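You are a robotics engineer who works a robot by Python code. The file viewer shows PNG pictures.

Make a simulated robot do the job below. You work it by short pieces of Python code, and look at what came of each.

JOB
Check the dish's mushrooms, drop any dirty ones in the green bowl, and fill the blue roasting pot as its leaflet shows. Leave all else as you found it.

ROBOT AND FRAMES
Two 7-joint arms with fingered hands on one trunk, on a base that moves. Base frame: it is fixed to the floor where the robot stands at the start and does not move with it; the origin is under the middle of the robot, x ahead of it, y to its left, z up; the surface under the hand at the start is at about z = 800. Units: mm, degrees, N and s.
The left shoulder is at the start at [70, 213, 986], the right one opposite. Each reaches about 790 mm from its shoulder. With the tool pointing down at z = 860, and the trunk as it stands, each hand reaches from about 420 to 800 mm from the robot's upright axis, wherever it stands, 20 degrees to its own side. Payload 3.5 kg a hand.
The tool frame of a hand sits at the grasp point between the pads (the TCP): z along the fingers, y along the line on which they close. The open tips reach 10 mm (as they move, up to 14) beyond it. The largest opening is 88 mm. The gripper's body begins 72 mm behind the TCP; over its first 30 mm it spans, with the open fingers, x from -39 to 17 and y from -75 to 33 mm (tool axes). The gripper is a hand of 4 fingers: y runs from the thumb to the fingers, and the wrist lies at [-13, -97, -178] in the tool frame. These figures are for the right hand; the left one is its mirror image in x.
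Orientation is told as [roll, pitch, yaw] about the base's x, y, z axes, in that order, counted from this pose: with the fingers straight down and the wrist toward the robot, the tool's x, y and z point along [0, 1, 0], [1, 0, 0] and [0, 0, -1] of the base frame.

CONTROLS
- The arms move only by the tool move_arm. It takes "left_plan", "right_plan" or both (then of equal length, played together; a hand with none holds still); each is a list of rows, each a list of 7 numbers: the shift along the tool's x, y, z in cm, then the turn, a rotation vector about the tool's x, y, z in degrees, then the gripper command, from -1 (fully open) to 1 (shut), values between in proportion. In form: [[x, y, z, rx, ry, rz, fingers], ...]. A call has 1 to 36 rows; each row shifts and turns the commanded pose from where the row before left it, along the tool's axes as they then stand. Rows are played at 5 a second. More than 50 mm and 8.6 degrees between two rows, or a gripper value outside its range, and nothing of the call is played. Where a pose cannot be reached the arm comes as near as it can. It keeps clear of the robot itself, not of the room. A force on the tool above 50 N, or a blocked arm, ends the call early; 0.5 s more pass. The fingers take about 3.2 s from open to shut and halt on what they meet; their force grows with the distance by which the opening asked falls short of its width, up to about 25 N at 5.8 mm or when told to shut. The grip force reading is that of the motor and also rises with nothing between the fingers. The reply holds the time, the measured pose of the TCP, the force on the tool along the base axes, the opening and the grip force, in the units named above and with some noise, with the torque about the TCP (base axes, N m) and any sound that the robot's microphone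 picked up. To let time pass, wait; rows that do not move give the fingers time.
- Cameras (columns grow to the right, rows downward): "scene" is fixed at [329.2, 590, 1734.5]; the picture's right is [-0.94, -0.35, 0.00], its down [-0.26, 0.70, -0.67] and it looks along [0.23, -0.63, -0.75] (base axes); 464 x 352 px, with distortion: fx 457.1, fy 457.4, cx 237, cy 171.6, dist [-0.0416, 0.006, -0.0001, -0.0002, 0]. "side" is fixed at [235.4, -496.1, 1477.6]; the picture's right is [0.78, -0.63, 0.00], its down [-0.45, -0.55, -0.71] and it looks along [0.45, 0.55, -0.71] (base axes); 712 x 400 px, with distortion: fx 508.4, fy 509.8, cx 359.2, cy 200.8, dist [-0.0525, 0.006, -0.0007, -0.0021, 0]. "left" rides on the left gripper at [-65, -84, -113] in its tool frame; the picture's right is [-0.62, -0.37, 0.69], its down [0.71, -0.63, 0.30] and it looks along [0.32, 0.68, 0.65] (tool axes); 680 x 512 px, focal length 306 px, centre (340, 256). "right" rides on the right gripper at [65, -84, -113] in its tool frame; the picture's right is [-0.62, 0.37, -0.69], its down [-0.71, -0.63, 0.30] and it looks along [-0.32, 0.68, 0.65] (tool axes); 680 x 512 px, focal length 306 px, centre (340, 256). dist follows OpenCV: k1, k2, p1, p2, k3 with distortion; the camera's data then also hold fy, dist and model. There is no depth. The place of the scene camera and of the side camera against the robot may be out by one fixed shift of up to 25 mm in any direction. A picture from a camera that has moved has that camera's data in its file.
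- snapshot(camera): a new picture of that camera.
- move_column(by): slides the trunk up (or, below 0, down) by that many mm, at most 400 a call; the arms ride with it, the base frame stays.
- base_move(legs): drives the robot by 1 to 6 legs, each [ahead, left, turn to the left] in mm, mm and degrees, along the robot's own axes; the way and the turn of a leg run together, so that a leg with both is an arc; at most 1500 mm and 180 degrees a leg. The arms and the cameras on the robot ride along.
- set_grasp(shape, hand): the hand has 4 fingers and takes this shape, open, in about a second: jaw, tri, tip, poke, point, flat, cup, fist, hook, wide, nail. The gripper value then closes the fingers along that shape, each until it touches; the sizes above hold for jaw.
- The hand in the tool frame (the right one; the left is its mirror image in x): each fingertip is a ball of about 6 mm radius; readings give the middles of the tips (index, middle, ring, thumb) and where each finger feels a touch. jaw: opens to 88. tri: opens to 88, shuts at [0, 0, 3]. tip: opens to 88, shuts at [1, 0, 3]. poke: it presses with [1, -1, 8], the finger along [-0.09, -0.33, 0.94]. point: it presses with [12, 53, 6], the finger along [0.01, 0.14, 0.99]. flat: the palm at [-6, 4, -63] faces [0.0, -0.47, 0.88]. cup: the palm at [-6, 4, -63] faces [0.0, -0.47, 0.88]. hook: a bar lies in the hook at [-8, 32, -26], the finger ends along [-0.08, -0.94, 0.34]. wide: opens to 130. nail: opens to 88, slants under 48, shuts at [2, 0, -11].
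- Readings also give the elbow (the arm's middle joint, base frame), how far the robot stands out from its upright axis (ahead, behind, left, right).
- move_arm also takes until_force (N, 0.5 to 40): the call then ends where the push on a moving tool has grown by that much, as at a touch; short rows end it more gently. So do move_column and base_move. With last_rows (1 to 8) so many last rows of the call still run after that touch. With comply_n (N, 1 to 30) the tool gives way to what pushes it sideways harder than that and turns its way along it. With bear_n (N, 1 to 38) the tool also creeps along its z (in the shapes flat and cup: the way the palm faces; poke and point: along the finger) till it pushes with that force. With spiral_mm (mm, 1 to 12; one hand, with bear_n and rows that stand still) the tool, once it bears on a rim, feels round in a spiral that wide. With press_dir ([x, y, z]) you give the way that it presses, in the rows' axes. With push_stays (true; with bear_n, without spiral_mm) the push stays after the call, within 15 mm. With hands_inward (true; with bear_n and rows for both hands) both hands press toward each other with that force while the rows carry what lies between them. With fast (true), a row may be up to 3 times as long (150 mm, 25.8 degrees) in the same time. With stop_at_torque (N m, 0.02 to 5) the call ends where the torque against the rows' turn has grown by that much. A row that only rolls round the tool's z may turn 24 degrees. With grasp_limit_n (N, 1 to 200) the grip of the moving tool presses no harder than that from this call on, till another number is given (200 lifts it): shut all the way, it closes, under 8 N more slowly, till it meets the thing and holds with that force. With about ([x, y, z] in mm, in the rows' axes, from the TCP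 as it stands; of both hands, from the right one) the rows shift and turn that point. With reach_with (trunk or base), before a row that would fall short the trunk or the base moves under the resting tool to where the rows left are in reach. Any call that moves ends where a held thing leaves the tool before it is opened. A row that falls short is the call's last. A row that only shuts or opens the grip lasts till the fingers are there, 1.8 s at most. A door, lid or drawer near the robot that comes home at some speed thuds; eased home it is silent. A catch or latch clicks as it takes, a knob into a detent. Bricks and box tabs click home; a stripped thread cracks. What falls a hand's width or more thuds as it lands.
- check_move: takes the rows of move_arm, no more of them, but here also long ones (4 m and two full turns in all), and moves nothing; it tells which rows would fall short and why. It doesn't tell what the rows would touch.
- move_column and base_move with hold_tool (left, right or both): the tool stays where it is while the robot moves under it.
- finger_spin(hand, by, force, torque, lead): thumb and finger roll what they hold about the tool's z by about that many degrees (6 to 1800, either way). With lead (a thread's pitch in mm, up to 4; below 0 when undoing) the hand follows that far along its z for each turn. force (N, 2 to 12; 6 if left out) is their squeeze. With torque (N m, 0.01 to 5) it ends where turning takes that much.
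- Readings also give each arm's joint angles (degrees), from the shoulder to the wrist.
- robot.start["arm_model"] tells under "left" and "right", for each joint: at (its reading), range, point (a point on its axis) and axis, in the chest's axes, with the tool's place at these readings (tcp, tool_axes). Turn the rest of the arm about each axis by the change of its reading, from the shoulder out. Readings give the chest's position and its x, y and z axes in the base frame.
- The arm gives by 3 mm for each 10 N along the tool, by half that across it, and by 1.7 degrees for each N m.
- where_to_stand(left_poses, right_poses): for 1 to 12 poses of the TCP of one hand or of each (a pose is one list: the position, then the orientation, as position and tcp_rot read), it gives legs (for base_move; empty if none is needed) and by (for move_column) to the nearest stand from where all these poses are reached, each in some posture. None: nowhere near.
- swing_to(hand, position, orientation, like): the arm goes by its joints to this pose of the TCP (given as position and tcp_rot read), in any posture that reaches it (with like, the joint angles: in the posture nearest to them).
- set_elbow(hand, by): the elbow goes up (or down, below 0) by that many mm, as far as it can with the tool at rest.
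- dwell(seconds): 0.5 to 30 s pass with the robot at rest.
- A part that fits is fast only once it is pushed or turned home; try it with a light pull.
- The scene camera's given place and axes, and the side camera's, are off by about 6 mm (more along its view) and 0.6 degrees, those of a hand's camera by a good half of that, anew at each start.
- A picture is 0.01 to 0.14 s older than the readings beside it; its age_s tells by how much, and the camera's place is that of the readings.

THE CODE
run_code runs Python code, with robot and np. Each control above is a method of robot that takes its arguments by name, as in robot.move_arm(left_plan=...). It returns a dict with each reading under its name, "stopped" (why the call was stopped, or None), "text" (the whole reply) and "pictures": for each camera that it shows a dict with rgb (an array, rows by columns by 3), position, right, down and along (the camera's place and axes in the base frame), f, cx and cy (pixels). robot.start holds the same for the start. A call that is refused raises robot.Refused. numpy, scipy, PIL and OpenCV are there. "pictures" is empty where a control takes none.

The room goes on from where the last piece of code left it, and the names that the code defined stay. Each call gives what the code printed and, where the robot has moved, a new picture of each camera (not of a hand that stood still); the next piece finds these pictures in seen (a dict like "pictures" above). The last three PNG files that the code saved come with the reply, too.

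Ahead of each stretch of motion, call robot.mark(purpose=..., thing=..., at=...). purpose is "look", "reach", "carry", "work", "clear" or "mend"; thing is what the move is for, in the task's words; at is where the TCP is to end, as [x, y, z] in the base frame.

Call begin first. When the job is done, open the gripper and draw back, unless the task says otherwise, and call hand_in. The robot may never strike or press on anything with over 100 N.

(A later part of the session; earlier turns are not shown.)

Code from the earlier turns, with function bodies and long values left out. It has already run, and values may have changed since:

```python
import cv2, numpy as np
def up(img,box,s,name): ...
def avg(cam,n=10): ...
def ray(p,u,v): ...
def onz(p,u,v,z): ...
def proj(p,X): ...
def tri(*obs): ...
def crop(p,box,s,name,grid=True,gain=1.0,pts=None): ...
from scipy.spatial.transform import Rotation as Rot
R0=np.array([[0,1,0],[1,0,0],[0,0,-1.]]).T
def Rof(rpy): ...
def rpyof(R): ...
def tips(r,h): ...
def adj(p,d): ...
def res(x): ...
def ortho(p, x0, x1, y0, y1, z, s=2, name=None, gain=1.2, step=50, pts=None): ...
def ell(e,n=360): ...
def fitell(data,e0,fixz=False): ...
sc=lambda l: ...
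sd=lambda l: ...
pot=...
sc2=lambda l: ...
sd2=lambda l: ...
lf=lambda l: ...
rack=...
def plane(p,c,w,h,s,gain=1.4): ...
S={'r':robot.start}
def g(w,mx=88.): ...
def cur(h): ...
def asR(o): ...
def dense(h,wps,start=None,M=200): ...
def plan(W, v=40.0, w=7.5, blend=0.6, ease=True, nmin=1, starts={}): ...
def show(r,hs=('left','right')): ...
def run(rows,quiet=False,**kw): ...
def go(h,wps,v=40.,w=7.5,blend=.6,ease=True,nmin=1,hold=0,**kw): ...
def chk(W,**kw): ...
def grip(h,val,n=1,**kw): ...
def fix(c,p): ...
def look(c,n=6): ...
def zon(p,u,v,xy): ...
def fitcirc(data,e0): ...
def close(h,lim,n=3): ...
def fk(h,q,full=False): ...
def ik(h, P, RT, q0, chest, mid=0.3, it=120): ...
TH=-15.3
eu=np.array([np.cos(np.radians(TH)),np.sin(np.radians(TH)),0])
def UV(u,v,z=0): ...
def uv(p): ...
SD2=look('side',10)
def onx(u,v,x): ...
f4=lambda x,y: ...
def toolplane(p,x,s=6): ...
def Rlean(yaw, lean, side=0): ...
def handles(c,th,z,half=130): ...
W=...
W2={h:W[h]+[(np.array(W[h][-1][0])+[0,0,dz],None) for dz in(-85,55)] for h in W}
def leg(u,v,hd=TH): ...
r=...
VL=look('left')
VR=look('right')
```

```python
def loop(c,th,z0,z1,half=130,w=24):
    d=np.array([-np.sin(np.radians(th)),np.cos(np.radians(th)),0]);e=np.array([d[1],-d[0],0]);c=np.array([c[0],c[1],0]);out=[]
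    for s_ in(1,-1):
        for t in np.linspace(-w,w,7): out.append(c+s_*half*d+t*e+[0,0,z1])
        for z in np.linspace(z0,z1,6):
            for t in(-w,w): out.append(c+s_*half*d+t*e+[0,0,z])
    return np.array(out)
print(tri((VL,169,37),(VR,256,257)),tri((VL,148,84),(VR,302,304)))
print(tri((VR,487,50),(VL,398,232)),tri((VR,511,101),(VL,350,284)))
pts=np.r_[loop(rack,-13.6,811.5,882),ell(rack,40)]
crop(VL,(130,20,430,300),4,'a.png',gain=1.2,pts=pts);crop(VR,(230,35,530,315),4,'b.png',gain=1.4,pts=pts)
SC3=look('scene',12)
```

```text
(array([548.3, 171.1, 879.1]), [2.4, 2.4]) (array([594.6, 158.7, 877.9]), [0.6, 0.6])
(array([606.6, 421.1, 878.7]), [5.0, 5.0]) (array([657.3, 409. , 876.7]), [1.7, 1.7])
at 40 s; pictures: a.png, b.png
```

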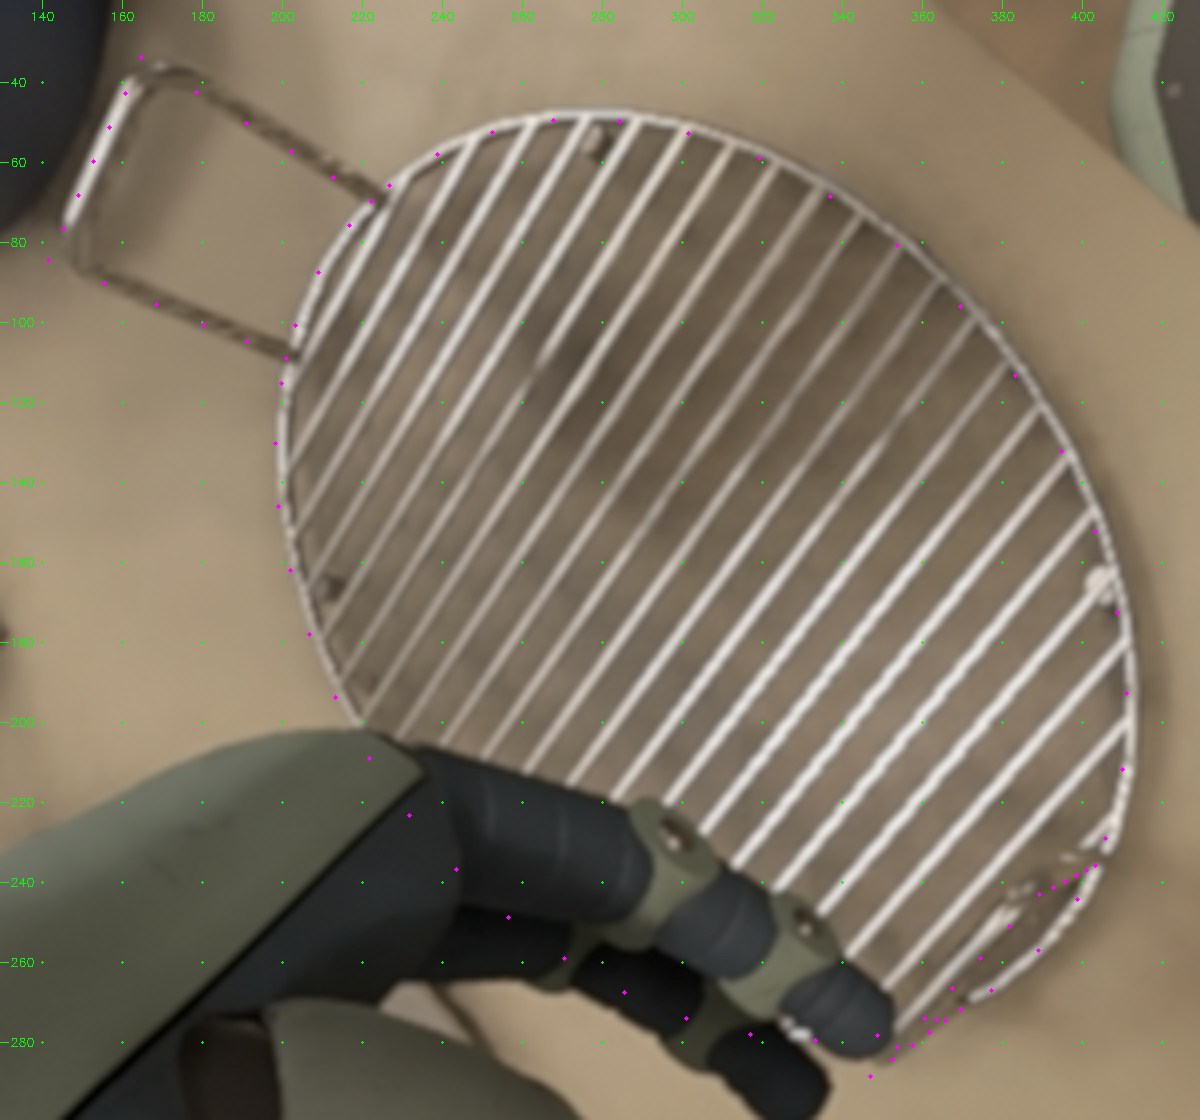

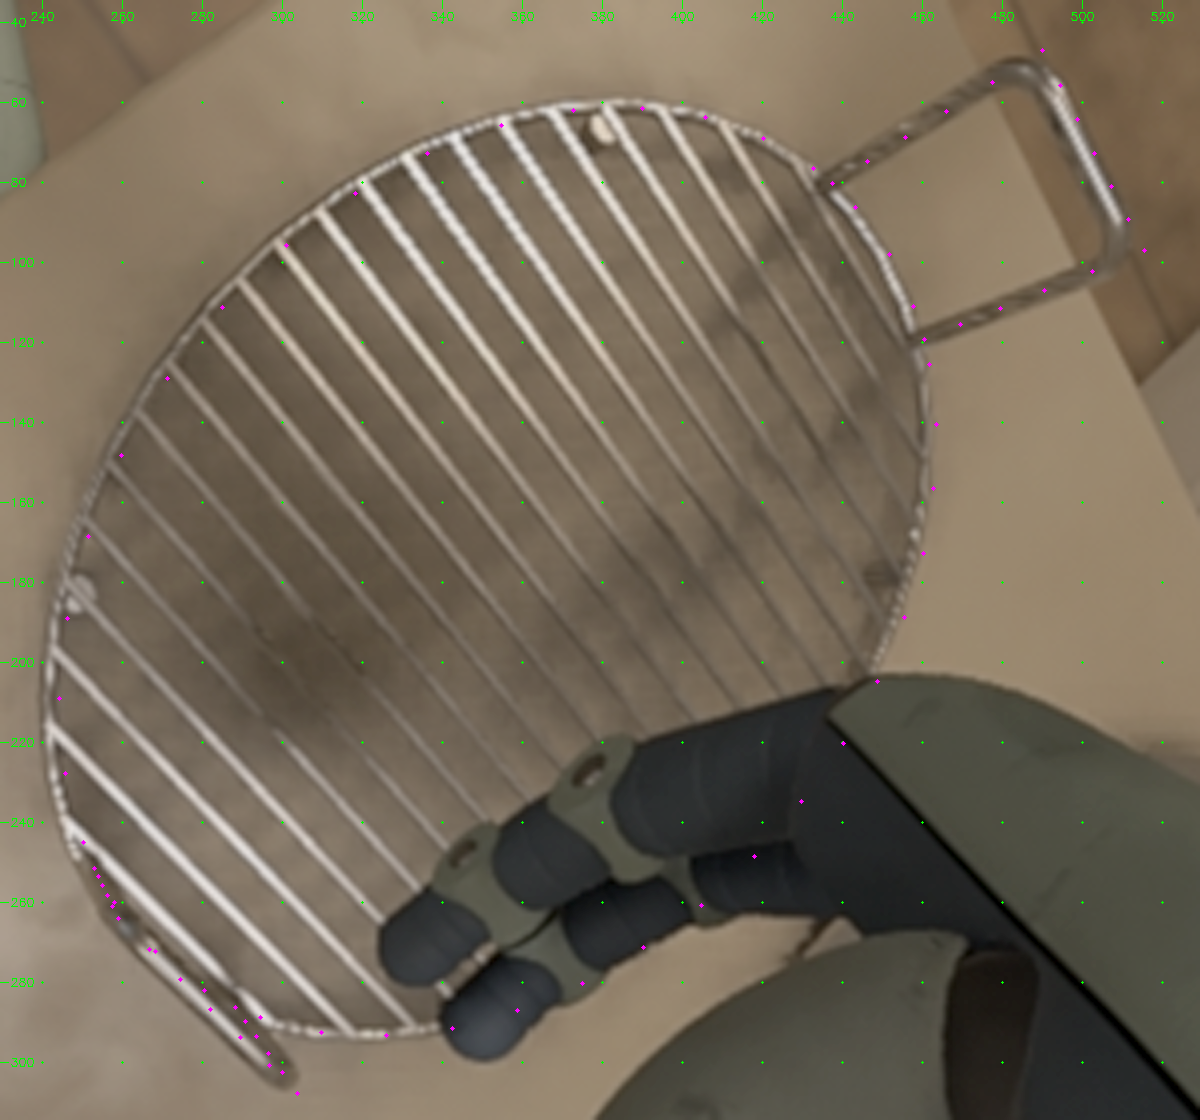

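```python
BAR={'right':np.array([571.8,163.3,880.5]),'left':np.array([633,415.5,880.5])}
RH={'right':Rlean(-13.6+90,37),'left':Rlean(-13.6-90,37)}
W={h:[(BAR[h]-4*RH[h][:,2]+[0,0,30],RH[h],g(30)),(BAR[h]+1*RH[h][:,2],RH[h],g(26))] for h in BAR}
r=run(plan(W,v=20))
VL=look('left',4);VR=look('right',4)
def tcppts(h):
    p,R=cur(h);return p+np.array([[x,0,-1] for x in(-24,-12,0,12,24)])@R.T
pts=np.r_[tcppts('left'),tcppts('right')]
crop(VL,(30,0,480,420),3,'a.png',gain=1.2,pts=pts,grid=False);crop(VR,(200,0,650,420),3,'b.png',gain=1.4,pts=pts,grid=False)
```

```text
t 41.3 stopped: None | base [125.1, 363.4, -15.2] chest z 985.0
right [573.9, 161.1, 879.7] [-0.1, 37.2, 76.5] F [0.1, 0.3, -0.9] T [0.0, 0.02, -0.02] w 26.9 gf 0.0 
  tips [[7.5, 19.5, 3.1], [-7.4, 18.6, 3.3], [-21.0, -5.8, -47.2], [0.5, -19.6, 2.2]] q [147.4, -10.8, 20.0, 87.9, 4.4, -57.7, -73.1]
left [633.4, 414.7, 879.0] [-0.1, 36.8, -103.8] F [-0.5, 0.1, -0.1] T [0.01, -0.01, -0.02] w 24.9 gf 0.1 
  tips [[-6.2, 18.7, 2.6], [6.9, 19.3, 3.0], [21.0, -6.3, -45.9], [0.1, -19.1, 3.5]] q [147.6, 7.8, 25.2, 96.2, 32.1, -51.6, -96.5]
   left joints allow a turn about the tool's z of : [60.0, -110.0]
   right joints allow a turn about the tool's z of : [60.0, -70.0]
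at 41 s; pictures: scene, right, left, side, a.png, b.png
```

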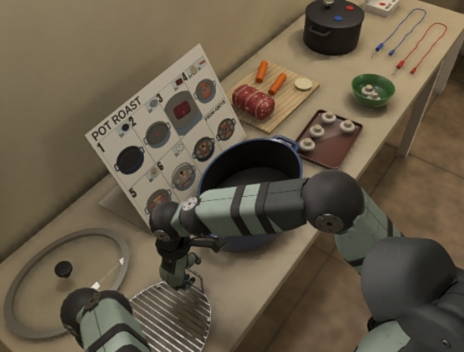

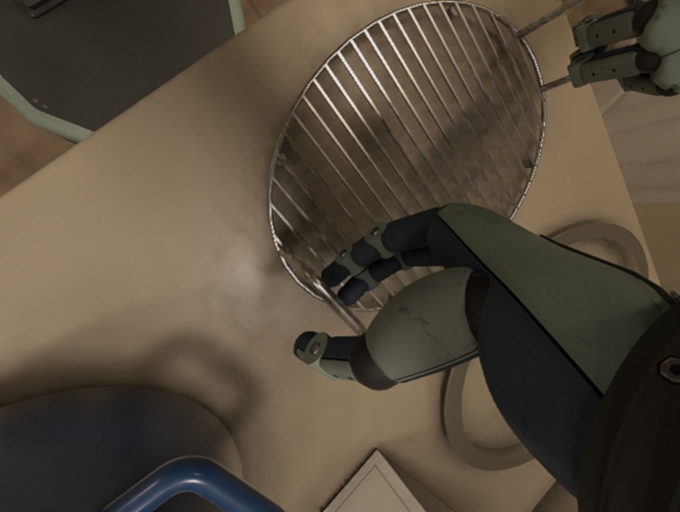

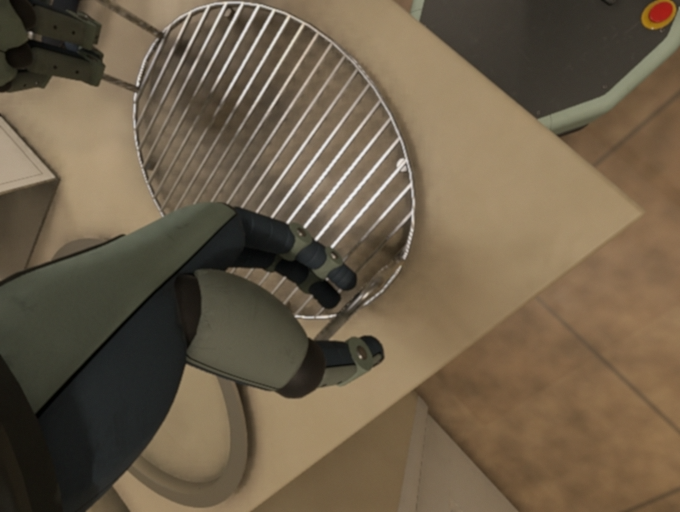

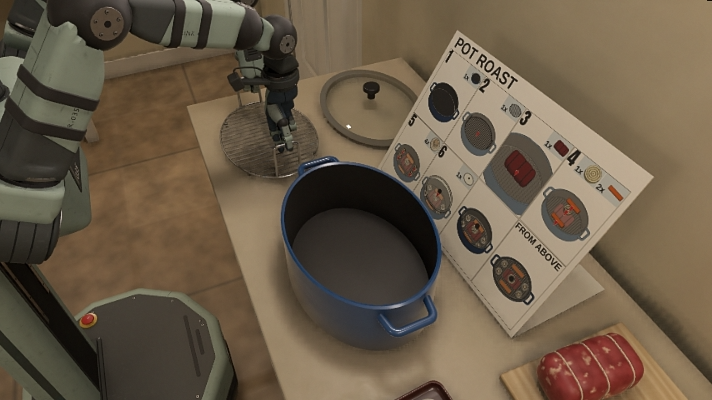

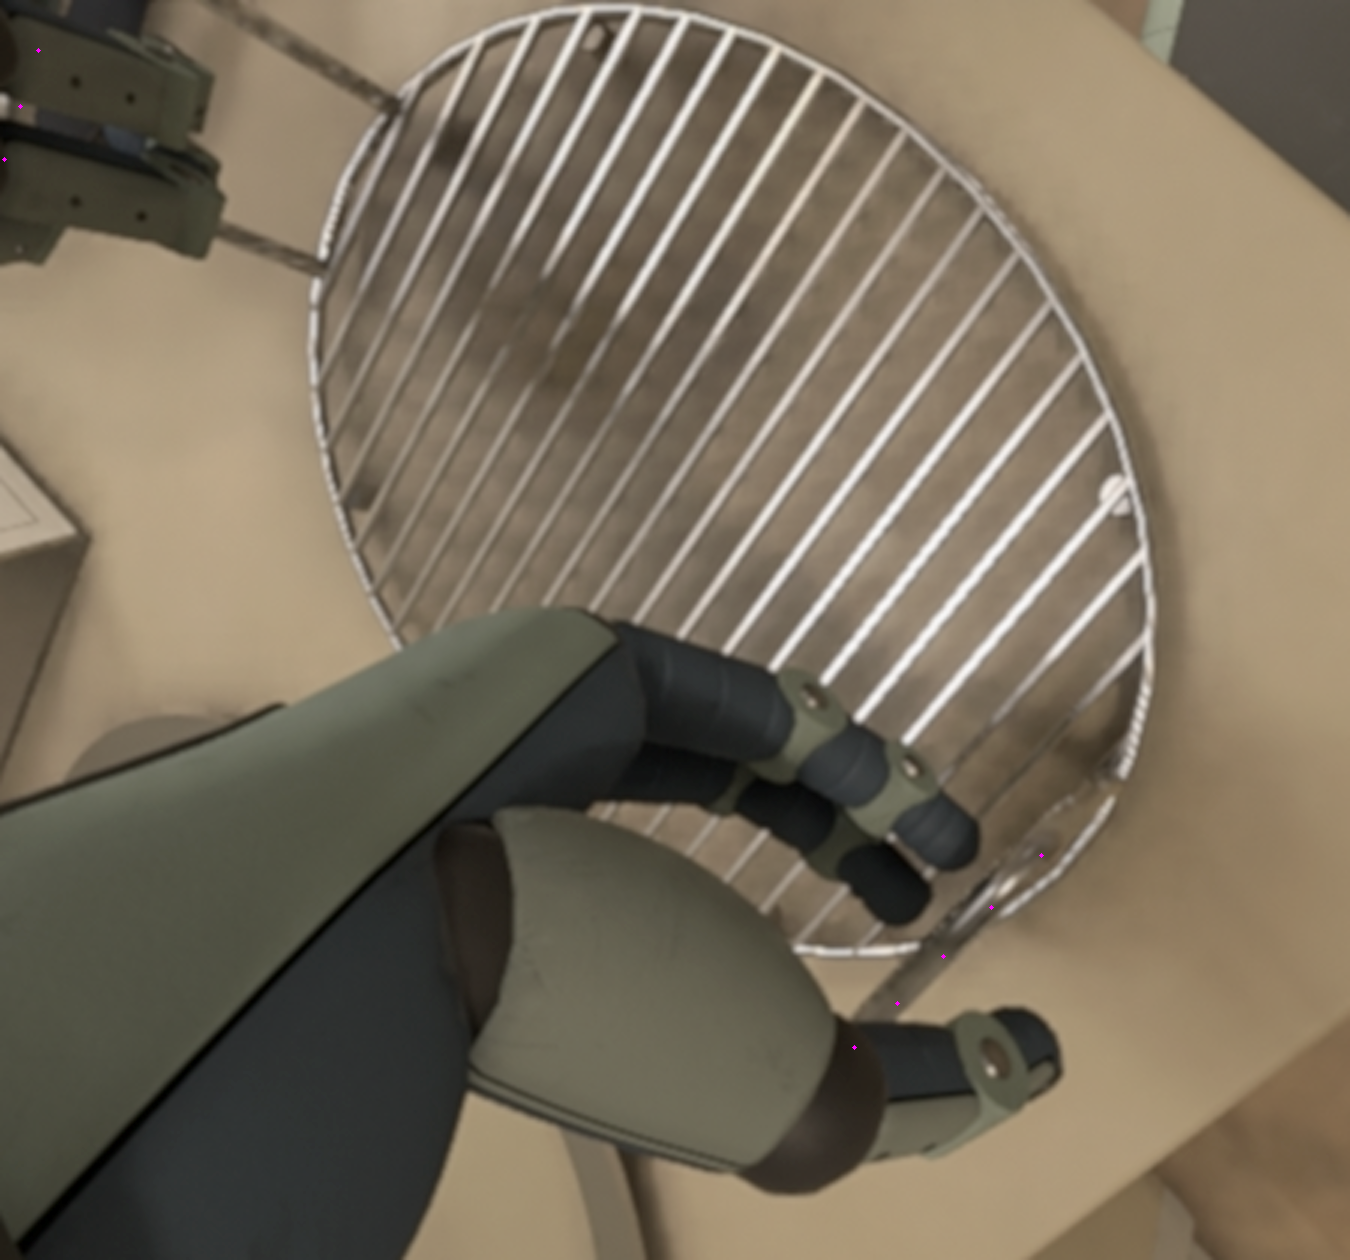

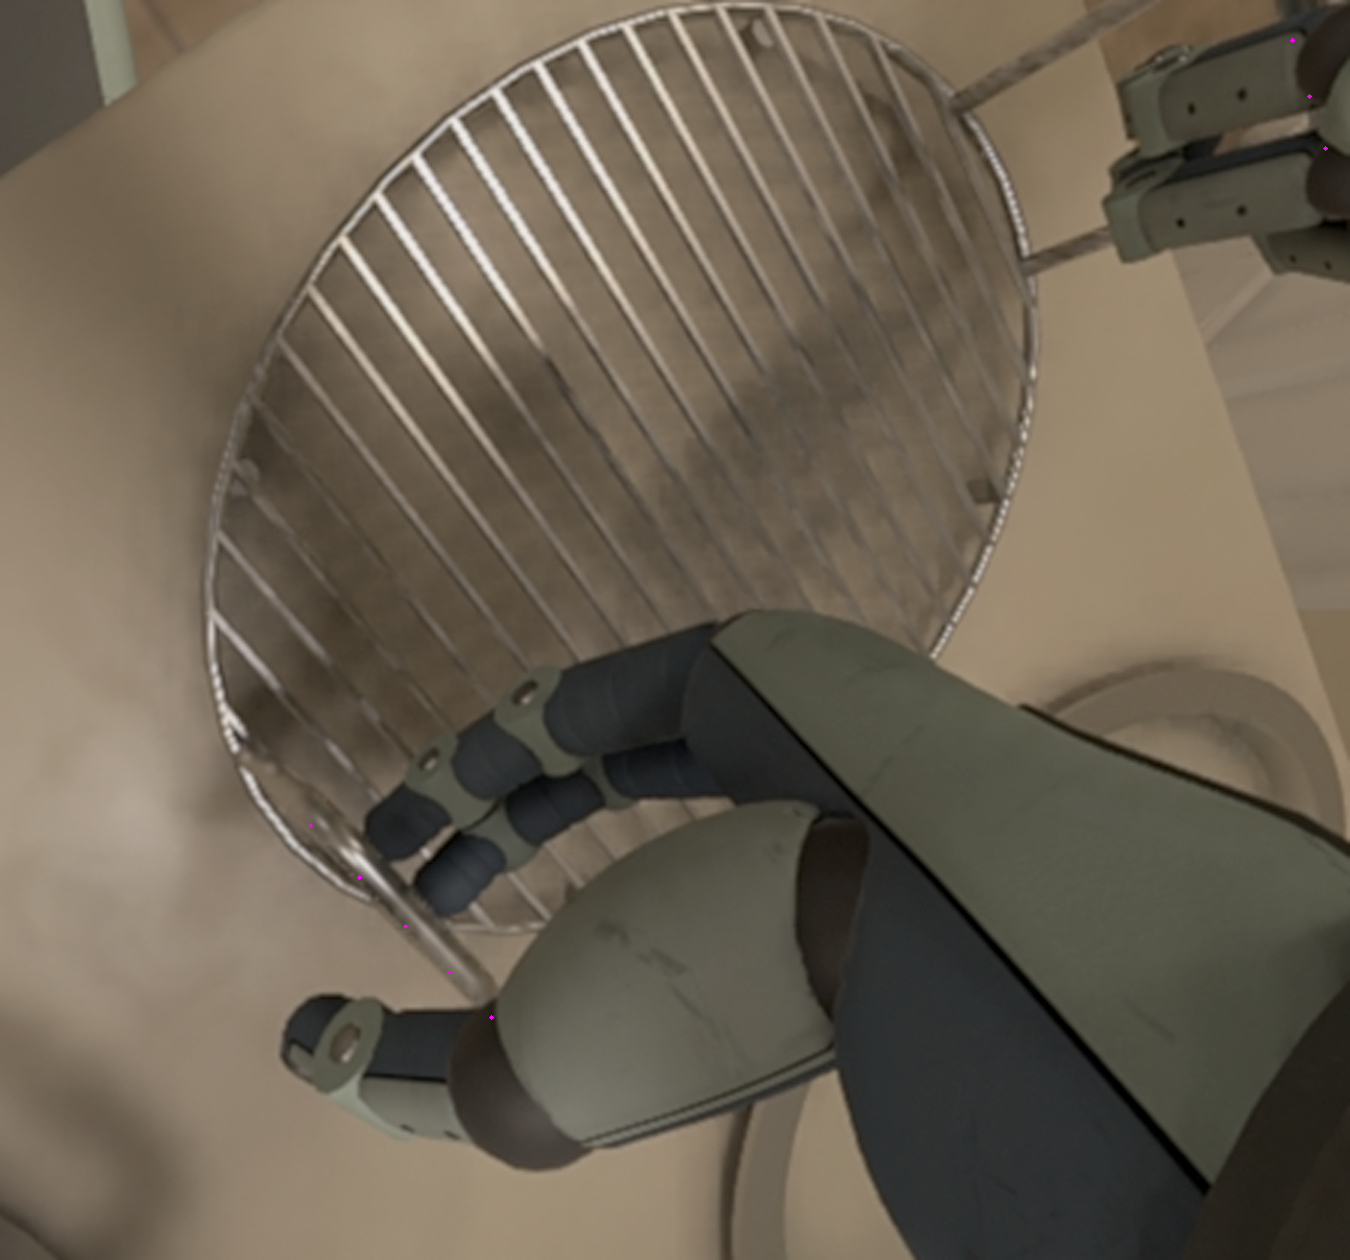

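```python
Z=[0,0,0,0,0,0,1]
r=run({'left_plan':[[0,0.05,-0.05,0,0,0,g(20)],Z,Z,Z],'right_plan':[[0.1,0.15,-0.1,0,0,0,g(20)],Z,Z,Z]},grasp_limit_n=14)
VL=look('left',3);VR=look('right',3)
crop(VL,(240,200,440,400),4,'a.png',gain=1.3,grid=False);crop(VR,(240,200,440,400),4,'b.png',gain=1.5,grid=False)
```

```text
t 44.0 stopped: None | base [125.2, 363.4, -15.2] chest z 985.0
left [633.3, 414.9, 878.7] [-0.1, 36.8, -103.7] F [1.1, 2.2, 0.5] T [-0.01, -0.02, 0.04] w 0.2 gf 13.4 
  tips [[-5.8, 1.4, 2.3], [7.1, -0.8, 1.6], [21.5, -6.4, -53.5], [0.2, -7.0, 1.9]] q [147.6, 7.9, 25.3, 96.3, 32.1, -51.5, -96.4]
right [571.6, 161.3, 878.4] [-0.1, 37.2, 76.4] F [1.1, -2.5, 0.0] T [-0.01, -0.01, -0.07] w 0.3 gf 14.0 
  tips [[7.8, 2.6, 3.5], [-7.8, -0.4, 1.7], [-21.1, -6.1, -53.3], [-0.3, -3.5, 1.8]] q [147.4, -10.8, 20.1, 88.1, 4.4, -57.5, -73.0]
   left_mean force : [0.74, 2.74, -0.25]
   left_touch : [[-5.8, -0.5, -3.8], [6.5, -1.7, 0.4], None, [0.6, -5.1, -3.0]]
   right_mean force : [-0.66, -2.36, -0.04]
   right_touch : [[7.3, 0.9, -3.7], None, None, [-0.9, -1.5, -2.7]]
   left joints allow a turn about the tool's z of : [60.0, -110.0]
   right joints allow a turn about the tool's z of : [60.0, -70.0]
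at 44 s; pictures: scene, right, left, side, a.png, b.png
```

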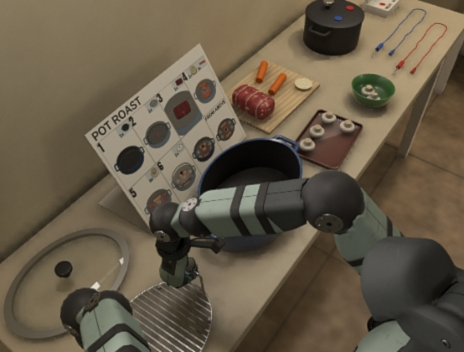

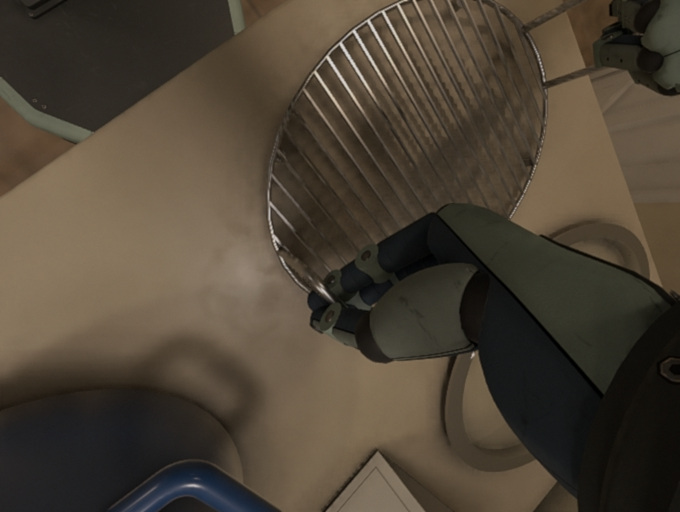

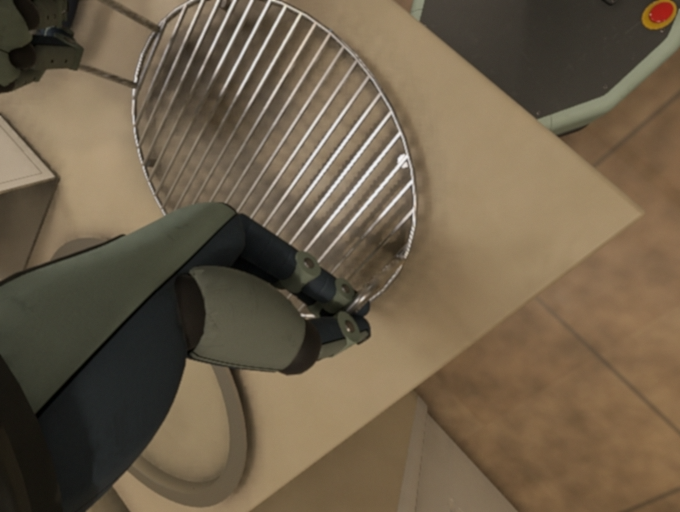

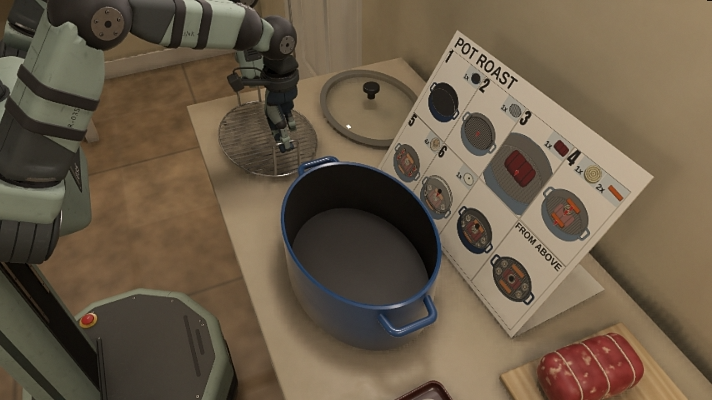

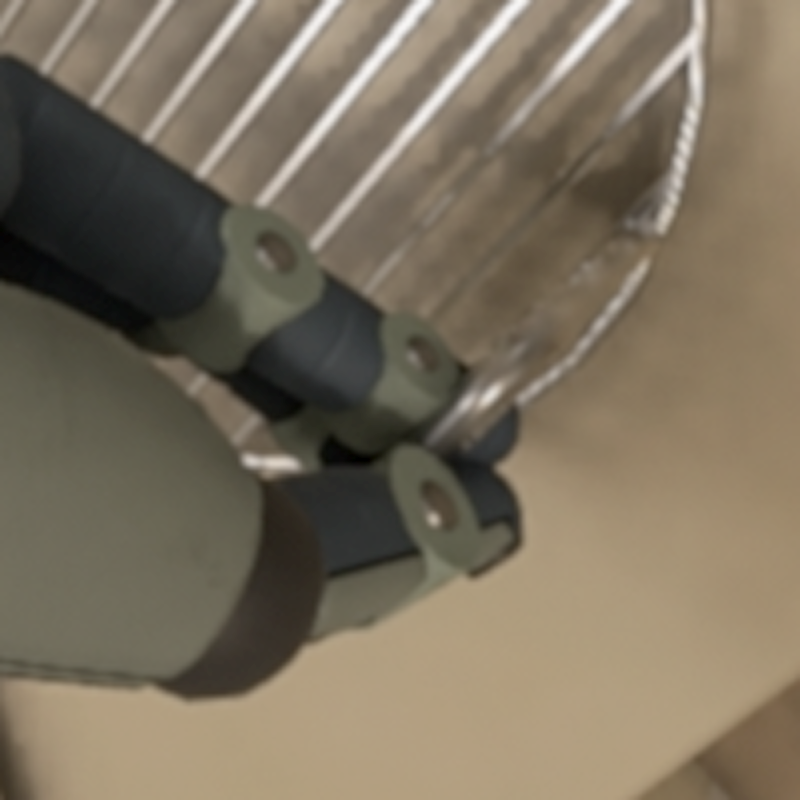

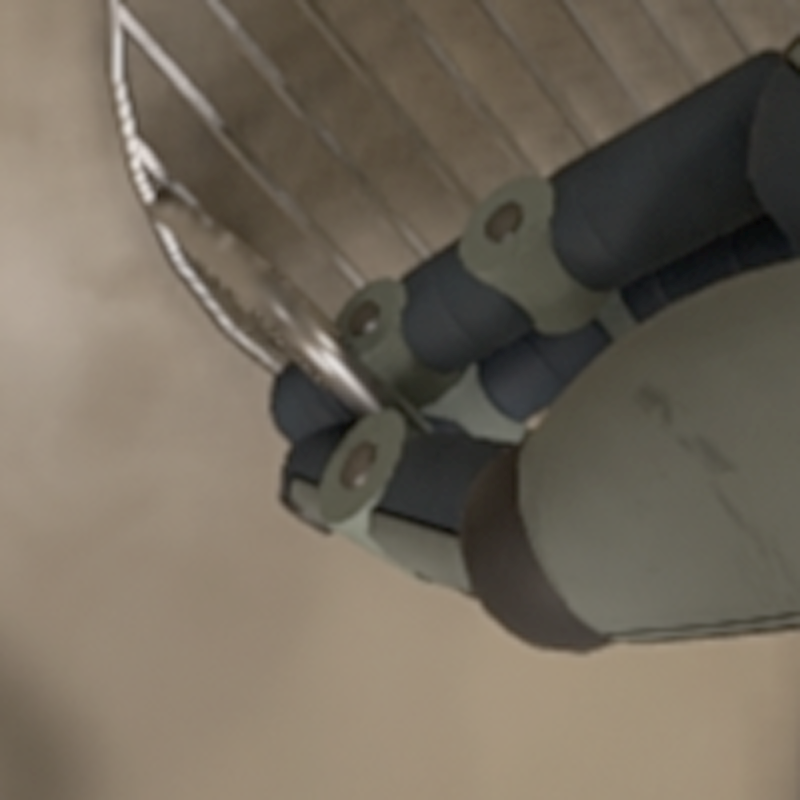

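```python
robot.mark(purpose='carry',thing='rack',at=[502,-224,885])
def both(d,v=25,**kw):
    return run(plan({h:[(cur(h)[0]+np.array(d,float),None,None)] for h in('left','right')},v=v),**kw)
r=both([0,0,135],v=24)
VL=look('left',4);VR=look('right',4);SD=look('side',6)
c=(cur('left')[0]+cur('right')[0])/2;d=cur('left')[0]-cur('right')[0];th=np.degrees(np.arctan2(-d[0],d[1]));print(c,th)
e=[c[0],c[1],c[2]-65,134,98,th];pts=np.r_[ell(e,40),loop(c,th,e[2],e[2]+69)]
crop(VL,(30,0,480,420),2,'a.png',gain=1.2,pts=pts,grid=False);crop(VR,(200,0,650,420),2,'b.png',gain=1.4,pts=pts,grid=False);crop(SD,(170,0,370,170),5,'c.png',gain=1.2,pts=pts)
```

```text
t 46.1 stopped: None | base [125.1, 363.4, -15.2] chest z 985.0
left [634.0, 417.0, 1013.4] [0.3, 36.9, -103.4] F [1.2, 3.0, -0.1] T [-0.01, 0.04, 0.07] w 0.2 gf 13.9 
  tips [[-6.7, 0.6, 2.4], [6.7, 0.8, 2.6], [21.0, -3.7, -54.6], [0.2, -7.0, 1.9]] q [158.1, 0.5, 19.0, 80.9, 32.4, -76.0, -102.4]
right [571.5, 160.9, 1013.5] [-0.1, 37.2, 76.4] F [-1.7, -2.9, -0.3] T [-0.04, 0.02, -0.02] w 0.3 gf 14.8 
  tips [[8.3, 0.1, 2.5], [-7.8, -0.4, 1.7], [-20.8, -5.4, -55.1], [-0.3, -3.5, 1.8]] q [155.0, -9.4, 20.0, 73.0, 2.8, -80.2, -72.7]
   left_touch : [[-6.6, -0.4, -5.2], [5.7, -1.3, -0.3], None, [-0.2, -5.4, -3.1]]
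   right_touch : [[6.0, 1.0, -2.7], [-6.1, 0.0, -1.4], None, [1.3, -3.0, -2.1]]
   left joints allow a turn about the tool's z of : [50.0, -120.0]
   right joints allow a turn about the tool's z of : [80.0, 0.0]
[ 602.75  288.95 1013.45] -13.71468620823517
at 46 s; pictures: scene, right, left, side, a.png, b.png, c.png
```

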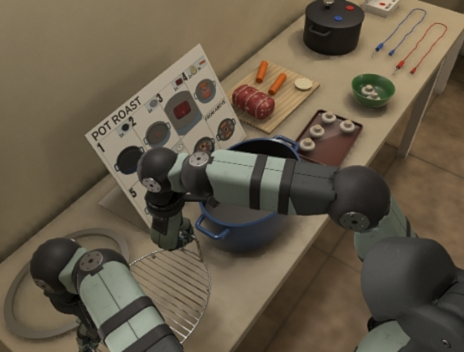

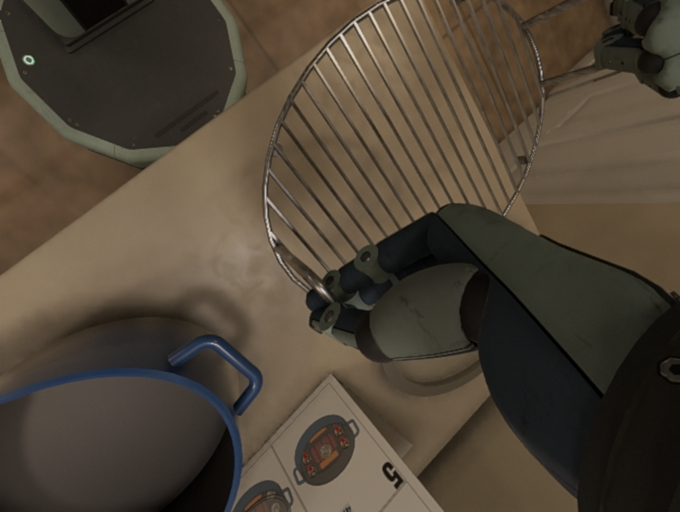

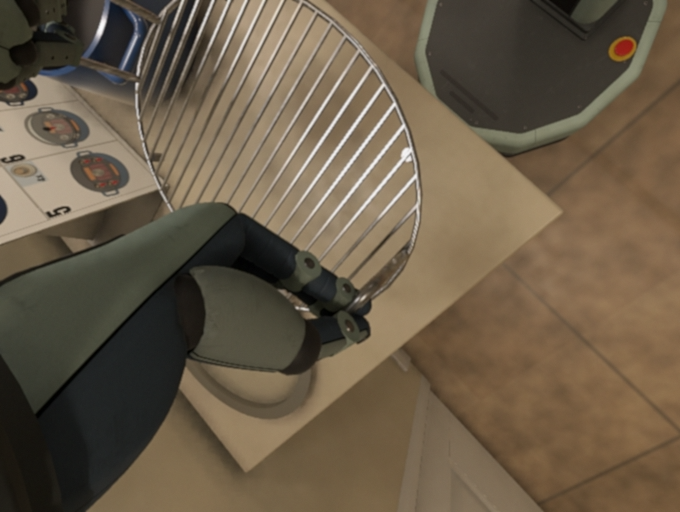

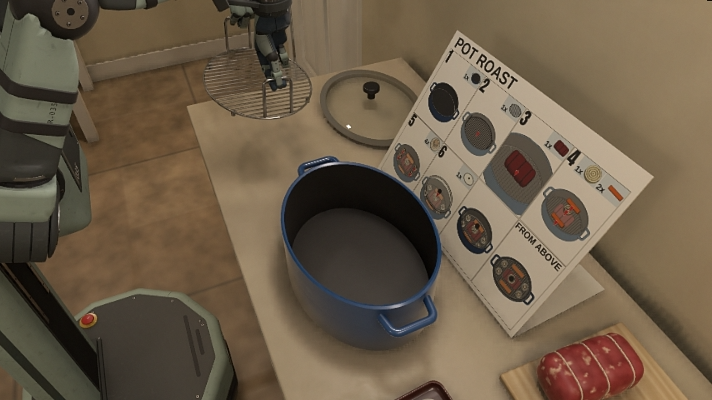

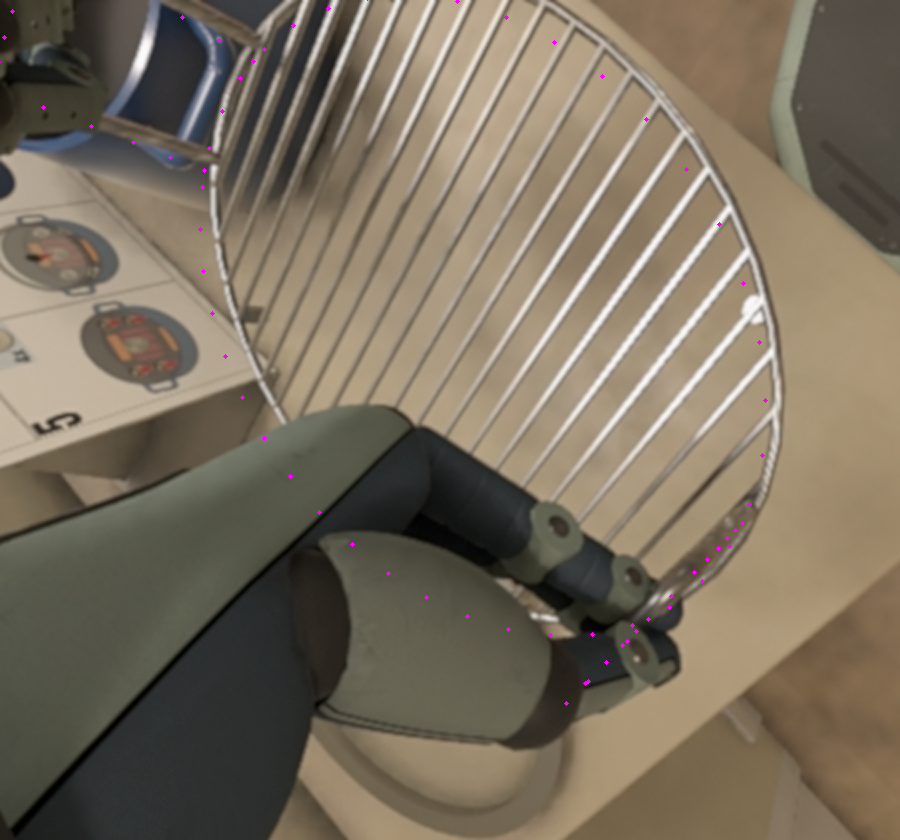

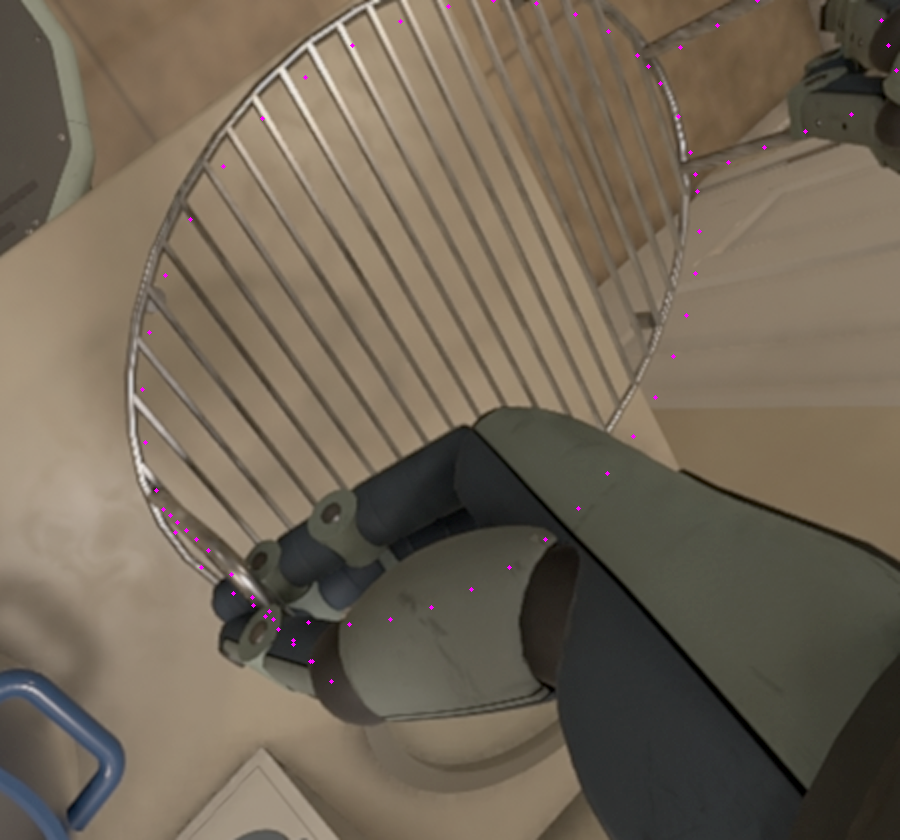

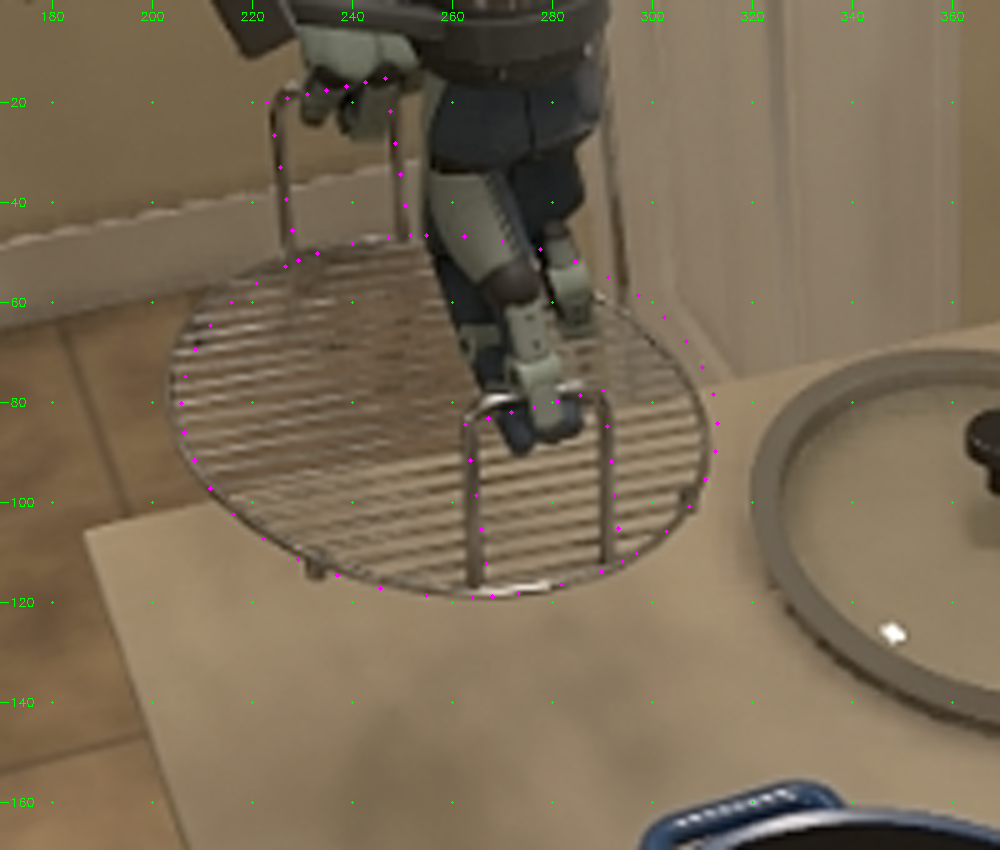

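```python
x,y,hd=S['r']['robot x, y, heading'];rel=Rot.from_euler('z',-hd,degrees=True).apply(c-[x,y,0])
hd2=hd+(-14.7-th);tgt=np.array([534.7,-97.5,0])+3.5*eu
b2=tgt-Rot.from_euler('z',hd2,degrees=True).apply(rel);print(uv(b2),hd2)
r=robot.base_move(legs=[leg(*uv(b2),hd2)]);S['r']=r;show(r)
VL=look('left',4);VR=look('right',4);SD=look('side',6);SC=look('scene',4)
c=(cur('left')[0]+cur('right')[0])/2;d=cur('left')[0]-cur('right')[0];th=np.degrees(np.arctan2(-d[0],d[1]));print(c,th)
def rackpts(c,th,tilt):
    e=[0,0,-65,134,98,0];pts=np.r_[ell(e,40),loop([0,0],0,-65,4)]
    return (Rot.from_euler('z',th,degrees=True)*Rot.from_euler('y',tilt,degrees=True)).apply(pts)+c
pts=np.r_[rackpts(c,th,3),ell(pot,90)]
crop(VL,(0,0,520,420),2,'a.png',gain=1.3,pts=pts,grid=False);crop(VR,(160,0,680,420),2,'b.png',gain=1.5,pts=pts,grid=False);crop(SD,(250,80,480,340),4,'c.png',gain=1.3,pts=pts,grid=False)
```

```text
[63.7  1.1] -16.185313791764827
t 48.6 stopped: None | base [61.7, -10.4, -16.5] chest z 985.1
left [571.5, 30.7, 1014.9] [0.1, 36.9, -104.5] F [2.1, 4.1, -0.6] T [-0.04, 0.02, 0.04] w 0.2 gf 13.8 
  tips [[-6.7, 0.6, 2.4], [7.2, -1.6, 2.6], [21.0, -3.7, -54.6], [-0.2, -7.0, 1.6]] q [158.3, 0.5, 18.9, 81.0, 32.4, -76.1, -102.4]
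right [504.6, -224.2, 1012.6] [-0.1, 37.1, 75.2] F [-1.8, -4.5, -0.7] T [0.01, -0.03, -0.03] w 0.3 gf 14.2 
  tips [[8.3, 0.1, 2.5], [-7.8, -0.4, 1.7], [-20.8, -5.4, -55.1], [-0.3, -3.5, 1.8]] q [154.9, -9.4, 20.0, 72.9, 2.9, -80.2, -72.6]
   left_touch : [[-6.7, 0.0, -5.1], [5.8, -1.6, -0.6], None, [0.5, -4.7, -4.6]]
   right_touch : [[6.7, 0.7, -2.5], None, None, [0.2, -2.7, -3.5]]
[ 538.05  -96.75 1013.75] -14.7059381411789
at 49 s; pictures: scene, right, left, side, a.png, b.png, c.png
```

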